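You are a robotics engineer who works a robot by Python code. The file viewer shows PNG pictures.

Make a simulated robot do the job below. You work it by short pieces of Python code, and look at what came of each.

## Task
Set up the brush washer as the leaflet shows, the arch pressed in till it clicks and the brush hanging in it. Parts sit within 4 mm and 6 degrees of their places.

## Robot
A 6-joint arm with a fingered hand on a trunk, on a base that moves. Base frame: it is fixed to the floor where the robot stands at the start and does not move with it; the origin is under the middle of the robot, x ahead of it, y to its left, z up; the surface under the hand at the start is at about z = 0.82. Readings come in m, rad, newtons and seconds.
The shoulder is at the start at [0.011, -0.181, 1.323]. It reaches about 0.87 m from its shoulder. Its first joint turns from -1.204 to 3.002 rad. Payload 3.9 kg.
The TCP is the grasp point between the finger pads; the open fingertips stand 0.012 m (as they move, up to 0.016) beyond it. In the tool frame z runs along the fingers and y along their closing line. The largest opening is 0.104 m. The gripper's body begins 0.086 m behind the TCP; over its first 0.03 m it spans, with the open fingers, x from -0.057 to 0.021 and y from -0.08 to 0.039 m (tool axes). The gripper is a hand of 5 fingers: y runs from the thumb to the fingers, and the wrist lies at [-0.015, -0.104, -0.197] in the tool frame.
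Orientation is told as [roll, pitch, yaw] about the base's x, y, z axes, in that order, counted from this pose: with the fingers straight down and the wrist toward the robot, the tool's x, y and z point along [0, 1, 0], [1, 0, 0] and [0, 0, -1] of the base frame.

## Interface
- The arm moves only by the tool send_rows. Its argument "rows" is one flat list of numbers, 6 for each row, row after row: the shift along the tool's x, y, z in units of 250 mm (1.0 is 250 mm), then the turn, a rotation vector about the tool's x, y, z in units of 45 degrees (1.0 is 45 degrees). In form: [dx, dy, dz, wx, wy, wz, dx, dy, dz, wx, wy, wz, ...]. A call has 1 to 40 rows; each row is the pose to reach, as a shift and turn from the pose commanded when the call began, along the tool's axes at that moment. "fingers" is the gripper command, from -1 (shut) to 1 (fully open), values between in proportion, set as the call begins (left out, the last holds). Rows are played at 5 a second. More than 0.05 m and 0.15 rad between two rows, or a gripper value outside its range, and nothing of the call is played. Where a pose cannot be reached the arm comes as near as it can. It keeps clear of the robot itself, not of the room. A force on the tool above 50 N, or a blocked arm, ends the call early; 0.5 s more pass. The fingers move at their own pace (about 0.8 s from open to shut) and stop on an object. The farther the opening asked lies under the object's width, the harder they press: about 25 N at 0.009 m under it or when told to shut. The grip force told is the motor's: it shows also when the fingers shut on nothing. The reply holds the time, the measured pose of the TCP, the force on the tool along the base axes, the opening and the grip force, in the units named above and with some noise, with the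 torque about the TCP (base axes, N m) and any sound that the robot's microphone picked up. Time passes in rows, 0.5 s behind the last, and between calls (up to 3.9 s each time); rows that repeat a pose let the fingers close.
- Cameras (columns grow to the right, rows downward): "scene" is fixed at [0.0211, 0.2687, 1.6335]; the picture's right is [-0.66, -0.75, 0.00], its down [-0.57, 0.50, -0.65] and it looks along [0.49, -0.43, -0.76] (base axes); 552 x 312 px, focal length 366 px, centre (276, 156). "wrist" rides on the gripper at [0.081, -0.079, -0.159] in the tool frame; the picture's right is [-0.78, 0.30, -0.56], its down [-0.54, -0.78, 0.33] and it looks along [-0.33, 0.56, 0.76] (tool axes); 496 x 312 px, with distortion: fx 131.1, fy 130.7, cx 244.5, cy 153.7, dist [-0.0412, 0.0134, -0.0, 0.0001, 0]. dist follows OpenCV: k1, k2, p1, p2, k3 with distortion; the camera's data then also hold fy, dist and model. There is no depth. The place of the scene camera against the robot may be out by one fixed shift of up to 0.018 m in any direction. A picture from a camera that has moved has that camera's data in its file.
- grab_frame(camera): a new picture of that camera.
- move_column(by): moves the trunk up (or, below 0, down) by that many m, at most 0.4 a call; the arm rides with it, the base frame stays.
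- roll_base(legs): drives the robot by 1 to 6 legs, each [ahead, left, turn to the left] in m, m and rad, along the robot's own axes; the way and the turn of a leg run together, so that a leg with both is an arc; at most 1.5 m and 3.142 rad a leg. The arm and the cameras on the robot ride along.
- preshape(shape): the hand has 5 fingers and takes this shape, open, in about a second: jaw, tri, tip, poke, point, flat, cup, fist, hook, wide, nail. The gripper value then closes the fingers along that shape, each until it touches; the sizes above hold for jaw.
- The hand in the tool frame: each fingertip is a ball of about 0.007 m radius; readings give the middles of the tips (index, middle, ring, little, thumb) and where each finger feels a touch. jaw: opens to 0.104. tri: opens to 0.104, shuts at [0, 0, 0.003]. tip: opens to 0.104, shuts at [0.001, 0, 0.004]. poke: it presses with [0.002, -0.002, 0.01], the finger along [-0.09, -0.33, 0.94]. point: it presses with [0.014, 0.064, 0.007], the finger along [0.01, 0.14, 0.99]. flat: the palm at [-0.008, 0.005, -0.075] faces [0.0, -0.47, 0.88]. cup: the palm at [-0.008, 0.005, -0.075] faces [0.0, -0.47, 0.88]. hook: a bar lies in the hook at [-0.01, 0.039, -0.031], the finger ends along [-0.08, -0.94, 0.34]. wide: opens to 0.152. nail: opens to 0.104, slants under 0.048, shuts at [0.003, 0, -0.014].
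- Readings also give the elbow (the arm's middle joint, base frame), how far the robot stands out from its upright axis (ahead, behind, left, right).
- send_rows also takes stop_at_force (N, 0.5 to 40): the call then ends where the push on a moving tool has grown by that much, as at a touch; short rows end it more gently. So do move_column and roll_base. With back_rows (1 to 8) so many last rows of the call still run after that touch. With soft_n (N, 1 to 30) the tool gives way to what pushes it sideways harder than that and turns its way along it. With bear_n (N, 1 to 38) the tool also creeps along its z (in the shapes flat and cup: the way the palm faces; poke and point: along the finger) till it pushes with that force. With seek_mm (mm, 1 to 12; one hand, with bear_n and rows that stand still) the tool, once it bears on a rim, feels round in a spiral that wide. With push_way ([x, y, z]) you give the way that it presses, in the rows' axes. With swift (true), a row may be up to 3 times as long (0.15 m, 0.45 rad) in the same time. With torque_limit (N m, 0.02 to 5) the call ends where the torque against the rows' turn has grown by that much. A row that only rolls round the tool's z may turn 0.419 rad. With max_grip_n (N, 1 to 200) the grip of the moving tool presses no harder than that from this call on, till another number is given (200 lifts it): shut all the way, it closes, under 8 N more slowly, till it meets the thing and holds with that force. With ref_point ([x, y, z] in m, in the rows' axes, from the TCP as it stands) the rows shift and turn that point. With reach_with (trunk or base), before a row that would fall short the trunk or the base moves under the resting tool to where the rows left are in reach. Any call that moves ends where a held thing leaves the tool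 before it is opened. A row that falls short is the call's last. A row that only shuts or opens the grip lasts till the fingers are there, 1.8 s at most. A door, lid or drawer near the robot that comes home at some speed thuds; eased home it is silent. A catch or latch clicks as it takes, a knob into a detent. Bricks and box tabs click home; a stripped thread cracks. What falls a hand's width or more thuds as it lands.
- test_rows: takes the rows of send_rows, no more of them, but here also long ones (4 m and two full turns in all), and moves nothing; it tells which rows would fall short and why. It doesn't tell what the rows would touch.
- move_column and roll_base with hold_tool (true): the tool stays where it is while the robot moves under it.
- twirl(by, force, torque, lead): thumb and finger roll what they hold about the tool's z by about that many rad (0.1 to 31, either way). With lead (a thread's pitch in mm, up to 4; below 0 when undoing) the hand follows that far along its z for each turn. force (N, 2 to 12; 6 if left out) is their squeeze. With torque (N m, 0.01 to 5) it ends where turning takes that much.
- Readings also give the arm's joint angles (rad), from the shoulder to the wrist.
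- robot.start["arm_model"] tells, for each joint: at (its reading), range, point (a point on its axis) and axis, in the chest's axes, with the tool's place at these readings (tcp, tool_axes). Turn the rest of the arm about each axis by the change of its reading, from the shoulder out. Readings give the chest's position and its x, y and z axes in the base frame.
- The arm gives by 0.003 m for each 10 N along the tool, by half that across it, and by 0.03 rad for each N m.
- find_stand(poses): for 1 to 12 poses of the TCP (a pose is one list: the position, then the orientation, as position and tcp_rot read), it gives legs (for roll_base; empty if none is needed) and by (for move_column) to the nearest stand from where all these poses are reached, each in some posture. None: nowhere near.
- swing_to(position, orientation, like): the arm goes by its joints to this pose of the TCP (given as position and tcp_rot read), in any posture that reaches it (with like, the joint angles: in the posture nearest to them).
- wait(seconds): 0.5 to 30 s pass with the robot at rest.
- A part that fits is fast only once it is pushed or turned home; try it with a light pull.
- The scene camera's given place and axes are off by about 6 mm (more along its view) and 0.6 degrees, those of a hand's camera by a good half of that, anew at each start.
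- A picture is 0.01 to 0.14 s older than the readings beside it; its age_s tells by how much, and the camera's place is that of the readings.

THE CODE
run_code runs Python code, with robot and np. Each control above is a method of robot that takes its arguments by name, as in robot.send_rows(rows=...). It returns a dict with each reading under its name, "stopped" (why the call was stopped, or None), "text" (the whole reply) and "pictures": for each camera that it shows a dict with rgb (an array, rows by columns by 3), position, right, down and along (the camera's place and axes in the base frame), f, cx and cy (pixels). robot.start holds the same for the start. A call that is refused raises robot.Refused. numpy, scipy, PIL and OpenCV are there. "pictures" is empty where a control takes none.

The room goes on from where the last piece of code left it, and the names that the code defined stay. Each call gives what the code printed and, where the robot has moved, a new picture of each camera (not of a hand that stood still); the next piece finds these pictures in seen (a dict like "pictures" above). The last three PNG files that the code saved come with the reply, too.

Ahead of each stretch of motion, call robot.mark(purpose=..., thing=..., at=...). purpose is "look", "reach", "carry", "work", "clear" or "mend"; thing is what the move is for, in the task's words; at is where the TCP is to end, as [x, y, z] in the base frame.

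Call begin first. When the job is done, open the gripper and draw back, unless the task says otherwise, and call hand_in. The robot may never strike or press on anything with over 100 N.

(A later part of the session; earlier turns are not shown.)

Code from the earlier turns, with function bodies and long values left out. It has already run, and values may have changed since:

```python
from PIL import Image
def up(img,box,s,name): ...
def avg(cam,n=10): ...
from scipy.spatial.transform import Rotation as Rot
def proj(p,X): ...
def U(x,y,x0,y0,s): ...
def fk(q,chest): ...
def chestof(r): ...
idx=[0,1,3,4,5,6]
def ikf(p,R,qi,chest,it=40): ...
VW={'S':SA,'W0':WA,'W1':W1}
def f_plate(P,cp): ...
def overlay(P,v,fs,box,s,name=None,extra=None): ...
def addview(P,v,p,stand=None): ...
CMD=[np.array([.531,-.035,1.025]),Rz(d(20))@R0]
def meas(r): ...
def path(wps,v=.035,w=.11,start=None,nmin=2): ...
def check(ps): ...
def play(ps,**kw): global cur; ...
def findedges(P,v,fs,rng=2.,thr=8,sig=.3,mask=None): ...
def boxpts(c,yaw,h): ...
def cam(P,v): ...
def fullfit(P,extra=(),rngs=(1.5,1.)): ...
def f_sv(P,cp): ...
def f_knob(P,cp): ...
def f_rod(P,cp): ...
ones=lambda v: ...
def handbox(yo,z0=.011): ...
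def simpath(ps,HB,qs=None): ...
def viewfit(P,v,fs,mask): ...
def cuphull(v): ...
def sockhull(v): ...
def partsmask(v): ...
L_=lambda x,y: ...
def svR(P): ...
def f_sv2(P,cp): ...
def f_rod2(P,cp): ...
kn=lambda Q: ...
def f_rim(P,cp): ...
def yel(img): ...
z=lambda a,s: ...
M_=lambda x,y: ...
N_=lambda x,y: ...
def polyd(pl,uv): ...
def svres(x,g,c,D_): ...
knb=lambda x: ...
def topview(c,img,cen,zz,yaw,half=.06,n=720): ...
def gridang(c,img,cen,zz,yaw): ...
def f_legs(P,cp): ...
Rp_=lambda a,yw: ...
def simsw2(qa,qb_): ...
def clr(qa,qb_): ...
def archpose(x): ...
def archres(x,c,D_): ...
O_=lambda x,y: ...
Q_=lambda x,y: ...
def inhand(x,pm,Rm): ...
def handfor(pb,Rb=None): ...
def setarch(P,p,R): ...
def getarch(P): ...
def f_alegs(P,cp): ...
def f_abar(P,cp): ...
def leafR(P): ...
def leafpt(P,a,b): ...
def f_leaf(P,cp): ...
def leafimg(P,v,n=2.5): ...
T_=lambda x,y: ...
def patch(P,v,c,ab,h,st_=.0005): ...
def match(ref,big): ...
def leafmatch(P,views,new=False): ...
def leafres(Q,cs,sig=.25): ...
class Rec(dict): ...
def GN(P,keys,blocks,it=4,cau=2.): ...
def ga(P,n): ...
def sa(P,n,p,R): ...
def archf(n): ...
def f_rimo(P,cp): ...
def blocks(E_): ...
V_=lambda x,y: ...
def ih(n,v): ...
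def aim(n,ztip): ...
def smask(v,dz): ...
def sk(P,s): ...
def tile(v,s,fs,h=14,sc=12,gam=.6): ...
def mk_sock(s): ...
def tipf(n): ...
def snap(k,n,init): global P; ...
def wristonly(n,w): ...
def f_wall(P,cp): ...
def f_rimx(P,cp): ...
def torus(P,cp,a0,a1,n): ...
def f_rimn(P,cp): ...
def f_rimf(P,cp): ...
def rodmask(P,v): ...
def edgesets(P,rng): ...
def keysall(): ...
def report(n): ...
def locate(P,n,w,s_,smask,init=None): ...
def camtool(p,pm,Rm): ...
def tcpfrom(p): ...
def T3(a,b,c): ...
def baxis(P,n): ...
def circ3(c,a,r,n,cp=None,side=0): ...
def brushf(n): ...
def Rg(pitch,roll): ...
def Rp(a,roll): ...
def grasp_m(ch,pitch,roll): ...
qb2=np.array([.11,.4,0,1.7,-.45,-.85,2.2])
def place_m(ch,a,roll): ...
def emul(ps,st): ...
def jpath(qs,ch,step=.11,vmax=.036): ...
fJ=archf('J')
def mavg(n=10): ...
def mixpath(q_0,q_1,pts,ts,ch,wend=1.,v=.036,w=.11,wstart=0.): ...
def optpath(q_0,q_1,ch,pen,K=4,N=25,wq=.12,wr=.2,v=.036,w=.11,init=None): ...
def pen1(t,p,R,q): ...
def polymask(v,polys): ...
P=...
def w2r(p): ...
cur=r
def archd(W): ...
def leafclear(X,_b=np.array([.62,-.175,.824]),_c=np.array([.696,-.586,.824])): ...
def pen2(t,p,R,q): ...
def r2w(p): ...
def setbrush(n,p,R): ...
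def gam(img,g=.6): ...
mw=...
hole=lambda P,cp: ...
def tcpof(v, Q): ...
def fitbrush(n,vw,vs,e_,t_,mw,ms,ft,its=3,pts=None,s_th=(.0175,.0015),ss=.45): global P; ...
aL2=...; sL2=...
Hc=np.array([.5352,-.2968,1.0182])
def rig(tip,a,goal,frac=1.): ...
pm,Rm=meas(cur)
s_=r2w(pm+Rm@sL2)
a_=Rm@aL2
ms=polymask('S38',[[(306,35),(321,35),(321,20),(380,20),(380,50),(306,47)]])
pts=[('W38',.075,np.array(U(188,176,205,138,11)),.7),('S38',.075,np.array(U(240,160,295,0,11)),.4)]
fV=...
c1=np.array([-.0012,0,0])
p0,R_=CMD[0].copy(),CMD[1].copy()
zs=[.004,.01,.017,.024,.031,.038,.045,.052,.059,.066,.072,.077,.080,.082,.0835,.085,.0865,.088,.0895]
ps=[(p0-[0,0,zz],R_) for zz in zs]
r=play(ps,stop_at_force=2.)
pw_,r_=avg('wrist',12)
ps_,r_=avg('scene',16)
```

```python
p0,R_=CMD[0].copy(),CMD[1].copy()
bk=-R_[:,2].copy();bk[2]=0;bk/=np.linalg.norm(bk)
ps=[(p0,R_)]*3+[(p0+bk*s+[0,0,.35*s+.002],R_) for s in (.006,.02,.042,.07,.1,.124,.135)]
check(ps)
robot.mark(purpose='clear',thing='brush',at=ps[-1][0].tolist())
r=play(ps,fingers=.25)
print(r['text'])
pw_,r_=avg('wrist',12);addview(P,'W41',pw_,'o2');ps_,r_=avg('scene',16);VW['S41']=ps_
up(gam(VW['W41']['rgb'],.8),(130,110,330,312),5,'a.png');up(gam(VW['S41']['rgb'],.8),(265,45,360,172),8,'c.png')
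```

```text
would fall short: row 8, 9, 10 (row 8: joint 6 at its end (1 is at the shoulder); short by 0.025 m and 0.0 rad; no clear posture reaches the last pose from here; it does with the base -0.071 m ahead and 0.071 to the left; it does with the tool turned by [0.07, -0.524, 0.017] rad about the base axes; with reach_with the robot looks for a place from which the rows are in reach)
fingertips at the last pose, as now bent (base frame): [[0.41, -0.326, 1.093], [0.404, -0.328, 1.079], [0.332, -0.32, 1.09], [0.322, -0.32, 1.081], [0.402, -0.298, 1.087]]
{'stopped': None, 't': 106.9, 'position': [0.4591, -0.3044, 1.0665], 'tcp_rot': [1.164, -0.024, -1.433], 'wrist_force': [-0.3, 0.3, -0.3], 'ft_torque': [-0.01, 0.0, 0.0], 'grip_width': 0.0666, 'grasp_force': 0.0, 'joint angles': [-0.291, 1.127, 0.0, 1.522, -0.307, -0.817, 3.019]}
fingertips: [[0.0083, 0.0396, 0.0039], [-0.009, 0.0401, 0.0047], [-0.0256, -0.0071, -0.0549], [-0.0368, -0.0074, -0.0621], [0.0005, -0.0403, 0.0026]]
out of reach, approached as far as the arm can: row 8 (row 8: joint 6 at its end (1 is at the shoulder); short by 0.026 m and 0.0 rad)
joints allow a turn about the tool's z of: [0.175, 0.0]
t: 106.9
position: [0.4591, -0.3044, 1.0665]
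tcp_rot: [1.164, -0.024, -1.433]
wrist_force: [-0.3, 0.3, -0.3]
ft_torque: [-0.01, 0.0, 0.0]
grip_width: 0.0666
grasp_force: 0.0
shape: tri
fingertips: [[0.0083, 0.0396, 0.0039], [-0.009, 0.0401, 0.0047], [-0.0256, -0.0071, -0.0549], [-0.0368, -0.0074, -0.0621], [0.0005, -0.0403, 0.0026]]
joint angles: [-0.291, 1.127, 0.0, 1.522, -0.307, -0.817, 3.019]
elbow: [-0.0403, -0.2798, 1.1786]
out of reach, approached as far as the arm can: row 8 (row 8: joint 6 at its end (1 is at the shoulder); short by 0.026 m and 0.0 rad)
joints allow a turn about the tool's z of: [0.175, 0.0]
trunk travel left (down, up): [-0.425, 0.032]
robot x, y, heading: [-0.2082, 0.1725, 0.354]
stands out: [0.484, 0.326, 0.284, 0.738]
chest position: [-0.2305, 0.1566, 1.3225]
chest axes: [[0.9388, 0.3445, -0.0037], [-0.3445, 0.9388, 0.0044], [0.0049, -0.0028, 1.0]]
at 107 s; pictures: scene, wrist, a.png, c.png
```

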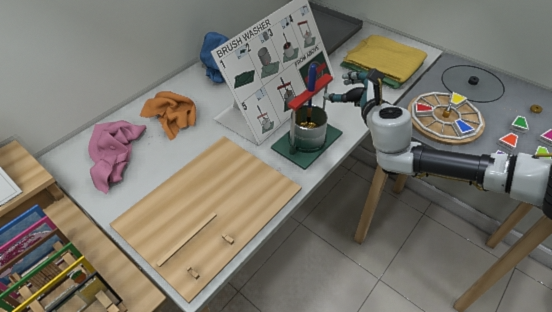

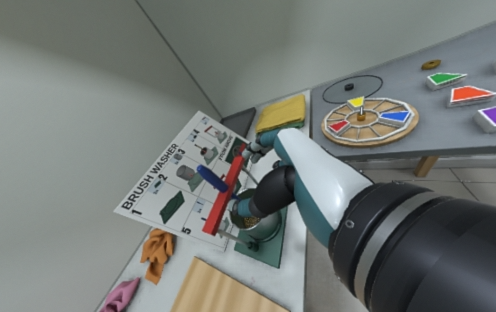

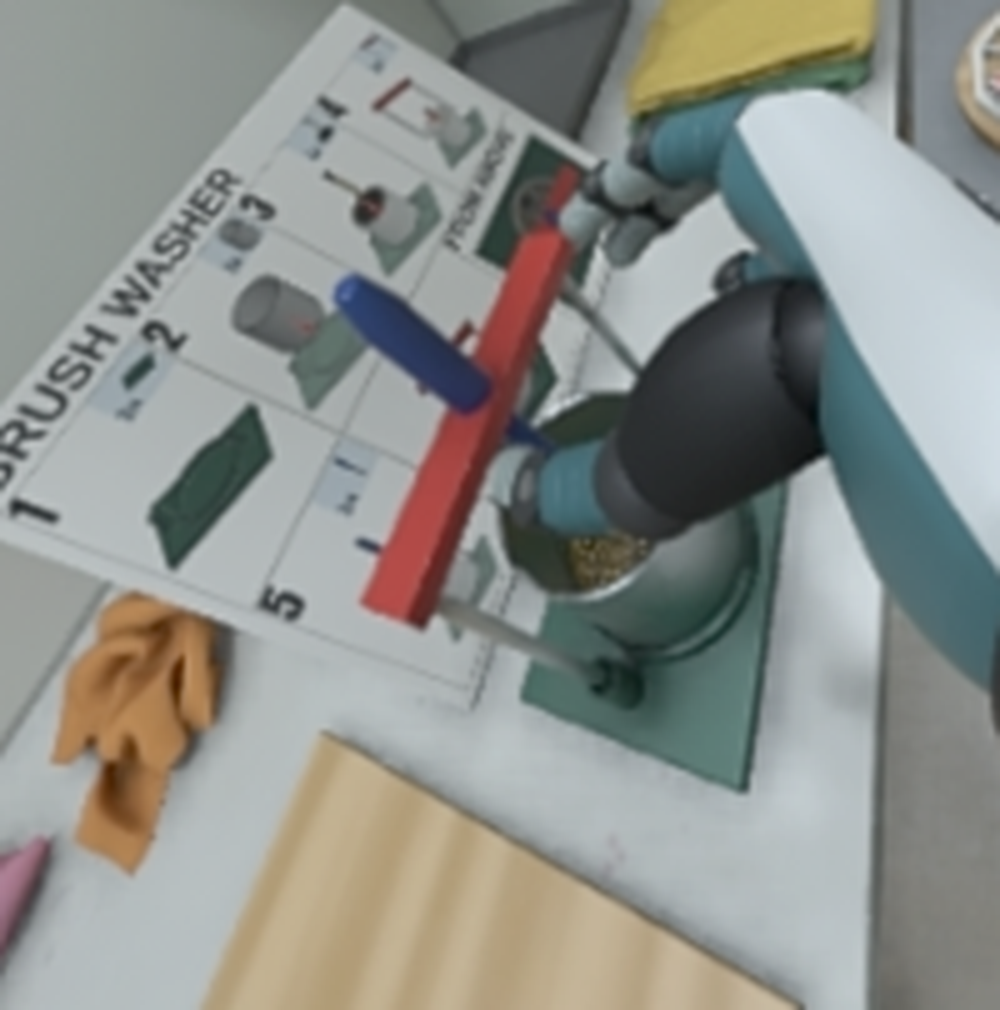

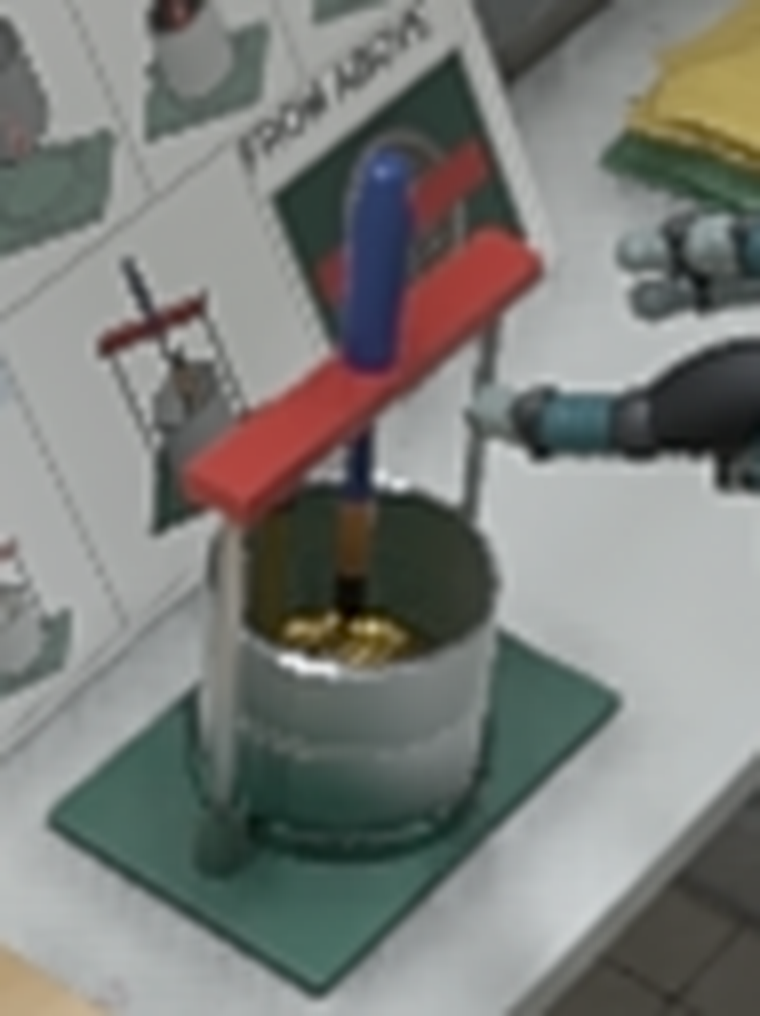

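```python
CMD[:]=meas(cur)
mw=polymask('W41',[[(228,200),(250,197),(258,175),(270,164),(250,164),(241,152),(248,140),(282,124),(315,140),(378,178),(496,190),(496,312),(335,312),(322,250),(295,205),(265,219),(250,217),(230,220)]])
ms=polymask('S41',[[(322,92),(340,88),(340,68),(400,68),(400,110),(322,104)]])
s_=np.array([.5353,-.2968,1.0182]);a_=np.array([0,0,1.])
pts=[('W41',.075,np.array(U(350,290,130,110,5)),.7),('S41',.075,np.array(U(385,168,265,45,8)),.4)]
fX,_,_=fitbrush('X','W41','S41',s_+a_*.075,s_-a_*.129,mw,ms,[],pts=pts)
s,a=baxis(P,'X');print('brush shoulder off',(s-s_).round(4),'tilt deg',np.degrees(np.arccos(a[2])).round(1))
a1=overlay(P,'W41',fX+list(fJ)+[f_plate,f_rimo],(170,140,300,280),7,'a.png');a2=overlay(P,'S41',fX+list(fJ)+[f_plate,f_rimo,f_knob],(265,45,360,172),8,'c.png')
dif=np.abs(VW['S41']['rgb'].astype(float)*(VW['S']['rgb'][:60,:150].mean()/VW['S41']['rgb'][:60,:150].mean())-VW['S']['rgb']).max(2)
Image.fromarray(np.clip(dif*4,0,255).astype(np.uint8)).resize((1104,624)).save('d.png')
```

```text
cost 38 126 shoulder [ 0.5391 -0.297   1.016 ] axis [-0.0152  0.0063  0.9999] tip [ 0.5411 -0.2978  0.8871] {'Xx': 0.0022, 'Xy': 0.0006, 'Xz': 0.0014, 'Xax': 0.0072, 'Xay': 0.0047} [ 0.0003 -0.      0.0013  0.0007  0.0029 -0.0011  0.6055  0.186 ]
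tcp [ 0.46   -0.3037  1.0668] in hand [-0.0155  0.0029  0.0929] [ 0.9133  0.0191 -0.4068]
brush shoulder off [ 0.0038 -0.0002 -0.0022] tilt deg 0.9
at 107 s; pictures: a.png, c.png, d.png
```

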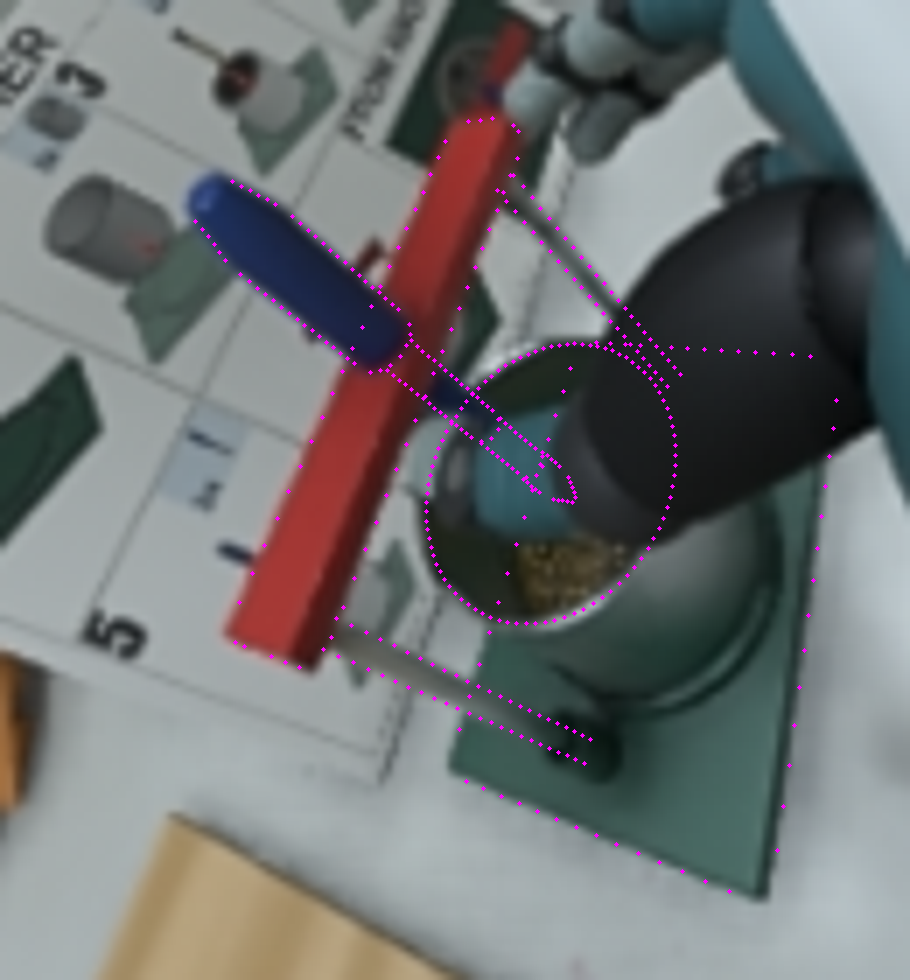

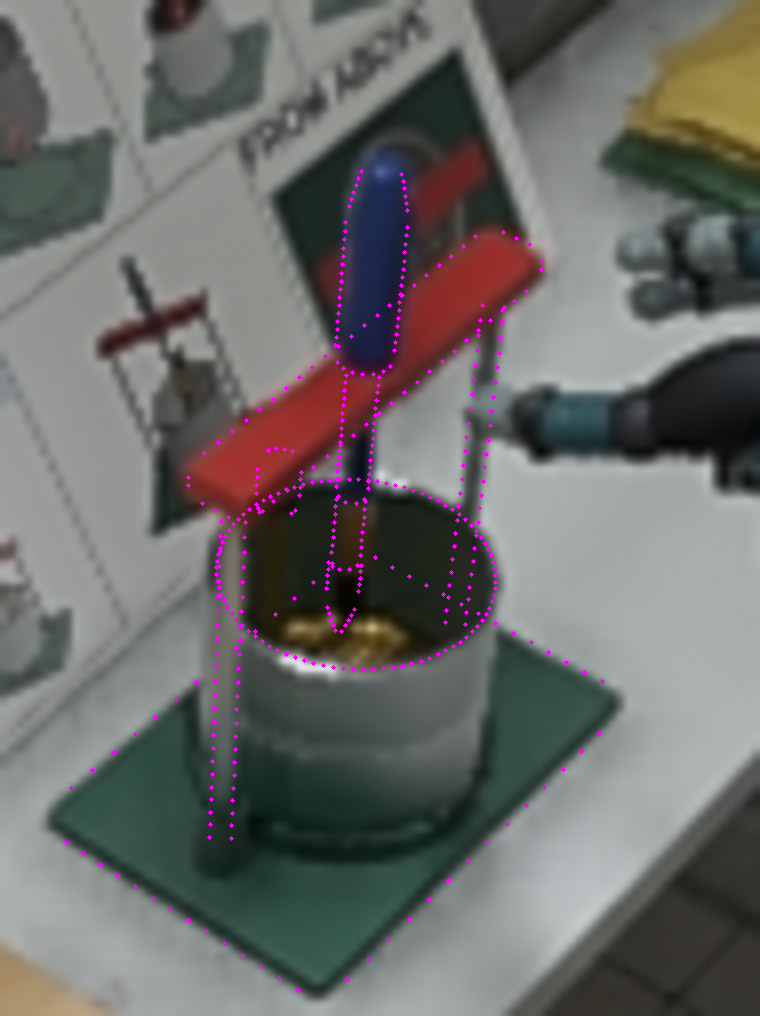

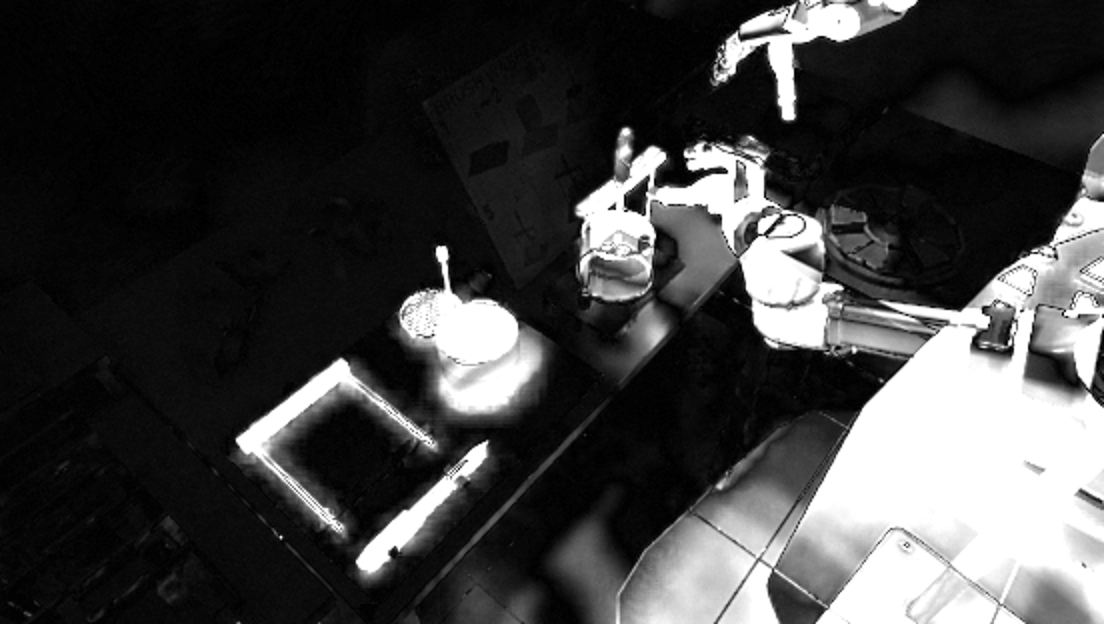

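```python
tgt=np.array([.40,-.26,1.10]);Rt=Rp(-82,42)
ps=path([(tgt,Rt)],v=.025,w=.08)
ch=chestof(cur);q=np.array(cur['joint angles'])
for p,R in ps:
    q,e=ikf(p,R,q,ch);W=p+handbox(.075)@R.T
    print(p.round(3),q[idx].round(2),round(archd(W).min(),3),round(np.linalg.norm(W[:,:2]-Hc[:2],axis=1).min(),3))
check(ps)
```

```text
[ 0.454 -0.3    1.07 ] [-0.33  1.17  1.55 -0.25 -0.84  3.02] 0.069 0.062
[ 0.443 -0.292  1.076] [-0.51  1.37  1.65 -0.13 -0.92  3.16] 0.083 0.072
[ 0.43  -0.282  1.083] [-0.57  1.48  1.77  0.01 -0.99  3.14] 0.101 0.086
[ 0.416 -0.272  1.091] [-0.62  1.58  1.86  0.15 -1.07  3.14] 0.116 0.097
[ 0.405 -0.264  1.097] [-0.63  1.66  1.92  0.25 -1.14  3.14] 0.126 0.103
[ 0.4  -0.26  1.1 ] [-0.56  1.61  1.96  0.31 -1.19  3.02] 0.131 0.106
would fall short: row 2, 3, 4, 5, 6 (row 2: joint 6 at its end (1 is at the shoulder); short by 0.013 m and 0.052 rad; the last pose is in reach with the trunk moved by -0.35 m; with reach_with the robot looks for a place from which the rows are in reach)
fingertips at the last pose, as now bent (base frame): [[0.415, -0.299, 1.102], [0.404, -0.302, 1.09], [0.343, -0.263, 1.117], [0.33, -0.264, 1.113], [0.398, -0.221, 1.097]]
at 107 s; pictures: scene, wrist
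```

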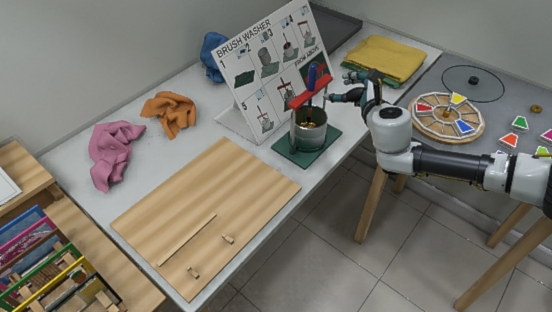

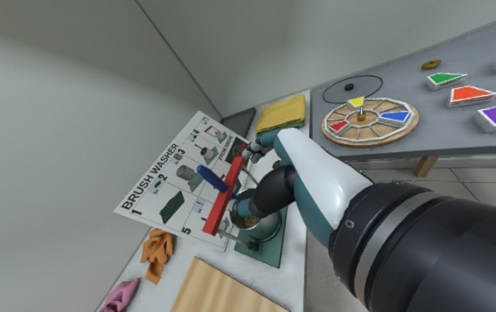

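```python
qn=np.array(cur['joint angles'])
tgt=np.array([.405,-.19,1.11]);Rt=Rp(-82,38)
qt=ikf(tgt,Rt,qb2,ch)[0];print(qt.round(2))
ps,qs=jpath([qn,qt],ch,.09,.03)
e0=CMD[0]-fk(qn,ch)[0];dR=Rot.from_matrix(CMD[1]@fk(qn,ch)[1].T).as_rotvec()
ps=[(p+e0,Rot.from_rotvec(dR).as_matrix()@R) for p,R in ps]
for (p,R),q in zip(ps,qs):
    W=p+handbox(.075)@R.T
    print(p.round(3),q[idx].round(2),round(archd(W).min(),3),round(np.linalg.norm(W[:,:2]-Hc[:2],axis=1).min(),3))
check(ps)
```

```text
[-0.25  1.19  0.    2.04  0.06 -1.4   2.68]
[ 0.458 -0.295  1.073] [-0.29  1.13  1.57 -0.27 -0.87  2.99] 0.068 0.058
[ 0.454 -0.276  1.084] [-0.28  1.15  1.66 -0.21 -0.98  2.93] 0.078 0.066
[ 0.444 -0.251  1.094] [-0.27  1.16  1.78 -0.12 -1.11  2.85] 0.09 0.067
[ 0.43  -0.225  1.101] [-0.26  1.18  1.9  -0.04 -1.24  2.77] 0.103 0.075
[ 0.415 -0.204  1.105] [-0.25  1.19  1.99  0.03 -1.35  2.71] 0.117 0.09
[ 0.406 -0.193  1.106] [-0.25  1.19  2.04  0.06 -1.4   2.68] 0.123 0.101
every row is in reach
fingertips at the last pose, as now bent (base frame): [[0.421, -0.233, 1.108], [0.411, -0.235, 1.095], [0.348, -0.196, 1.119], [0.336, -0.197, 1.114], [0.404, -0.154, 1.103]]
at 107 s; pictures: scene, wrist
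```

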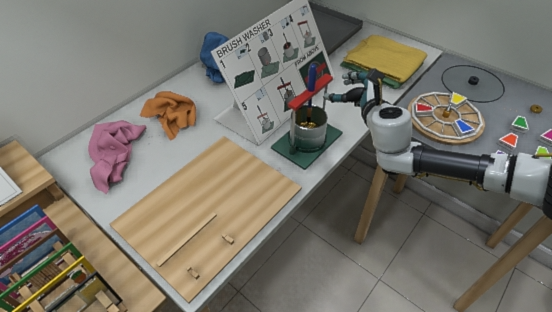

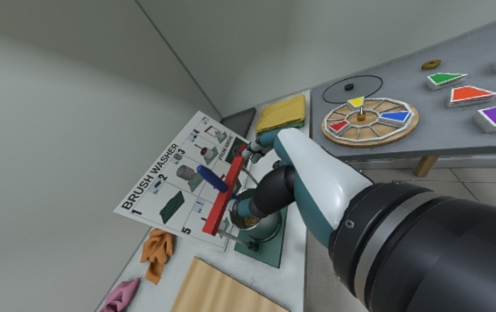

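```python
robot.mark(purpose='clear',thing='brush',at=ps[-1][0].tolist())
r=play(ps,fingers=1)
pw_,r_=avg('wrist',12);addview(P,'W42',pw_,'o2');ps_,r_=avg('scene',12);VW['S42']=ps_
P.update(Yx=.5353,Yy=-.2968,Yz=1.0182,Yax=0.,Yay=0.,Yaz=1.);fY=brushf('Y')
c=cam(P,'W42');uv=proj(c,Hc)[0];print(uv)
x0=int(np.clip(uv[0]-80,0,336));y0=int(np.clip(uv[1]-70,0,162))
overlay(P,'W42',fY+list(fJ)+[f_rimo,f_knob],(x0,y0,x0+160,y0+150),6,'a.png');up(gam(pw_['rgb'],.8),(x0,y0,x0+160,y0+150),6,'b.png');overlay(P,'S42',fY+list(fJ),(265,45,360,172),7,'c.png');
```

```text
{'stopped': None, 't': 109.2, 'position': [0.4105, -0.1923, 1.1028], 'tcp_rot': [0.899, 0.002, -1.434], 'wrist_force': [0.4, -0.6, 0.4], 'ft_torque': [-0.01, -0.01, 0.01], 'grip_width': 0.0944, 'grasp_force': 0.0, 'joint angles': [-0.154, 1.068, 0.0, 2.005, 0.016, -1.417, 2.538]}
fingertips: [[0.0096, 0.0579, 0.0027], [-0.009, 0.0588, 0.0037], [-0.0256, -0.0071, -0.0549], [-0.0368, -0.0074, -0.0621], [0.0004, -0.059, 0.0009]]
joints allow a turn about the tool's z of: [0.873, -0.175]
[228.9344 147.9023]
at 110 s; pictures: scene, wrist, a.png, b.png, c.png
```

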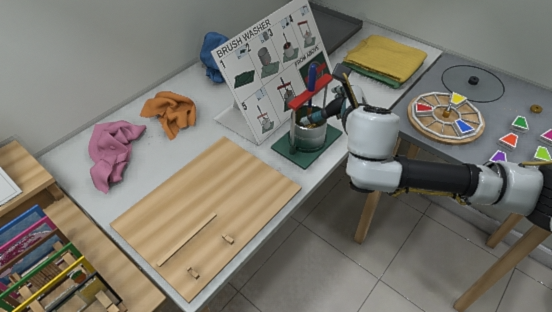

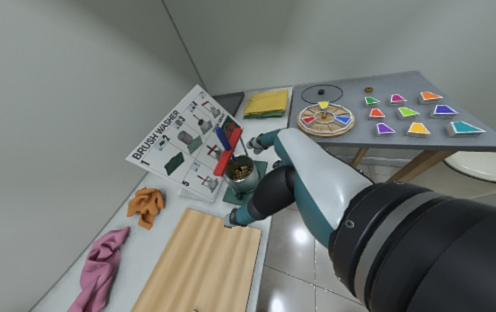

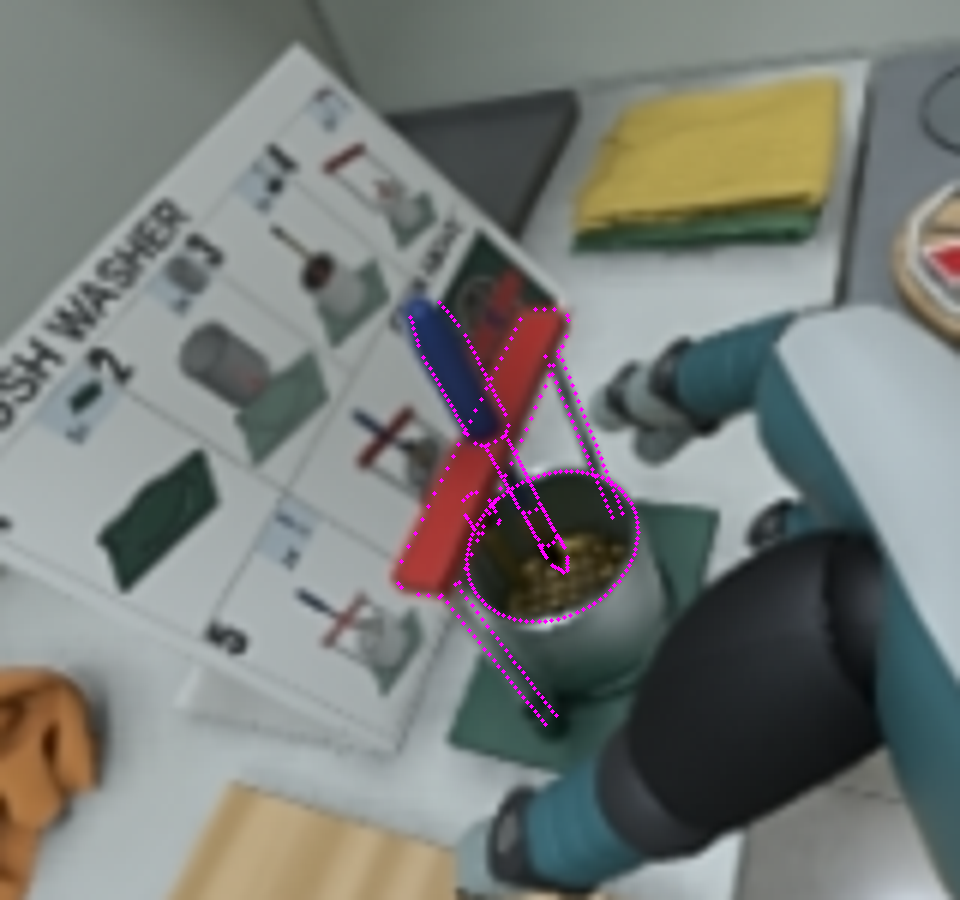

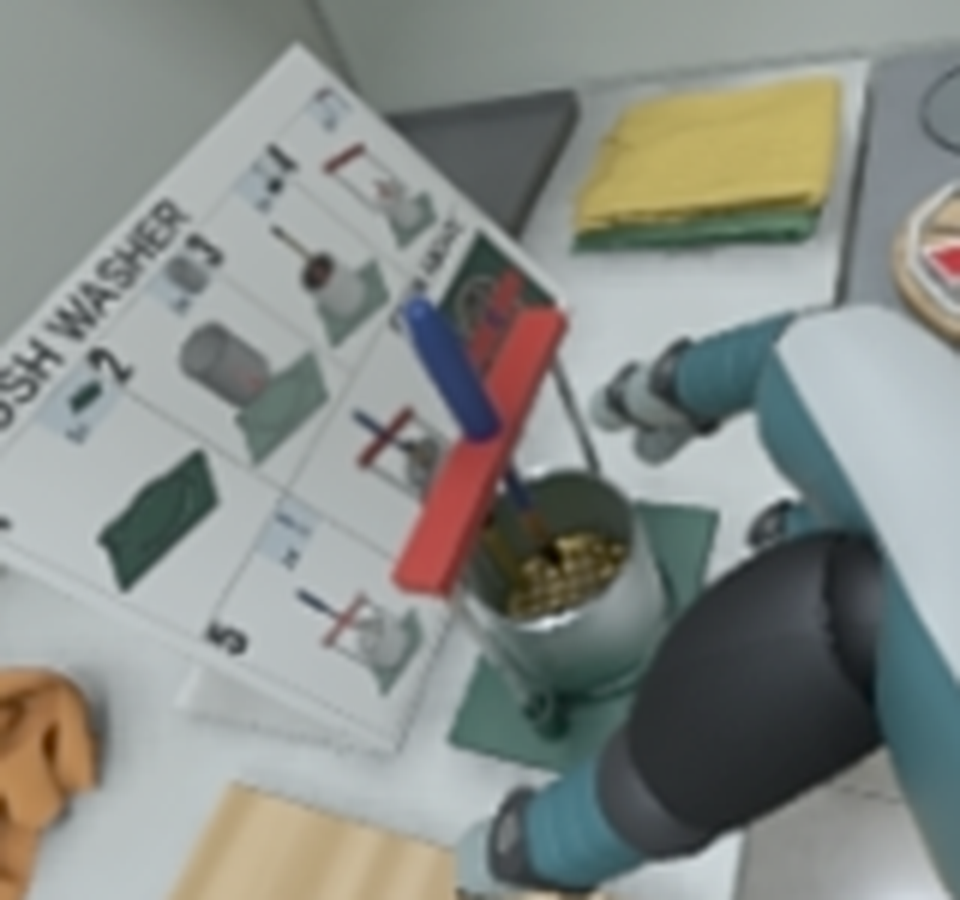

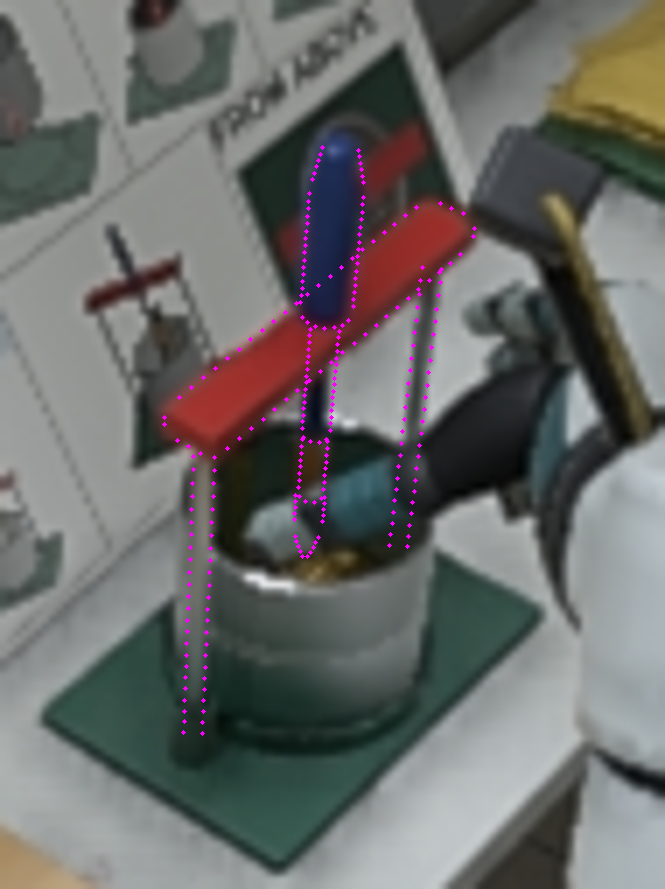

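Request:
hand_in()

```text
Handed in.
```

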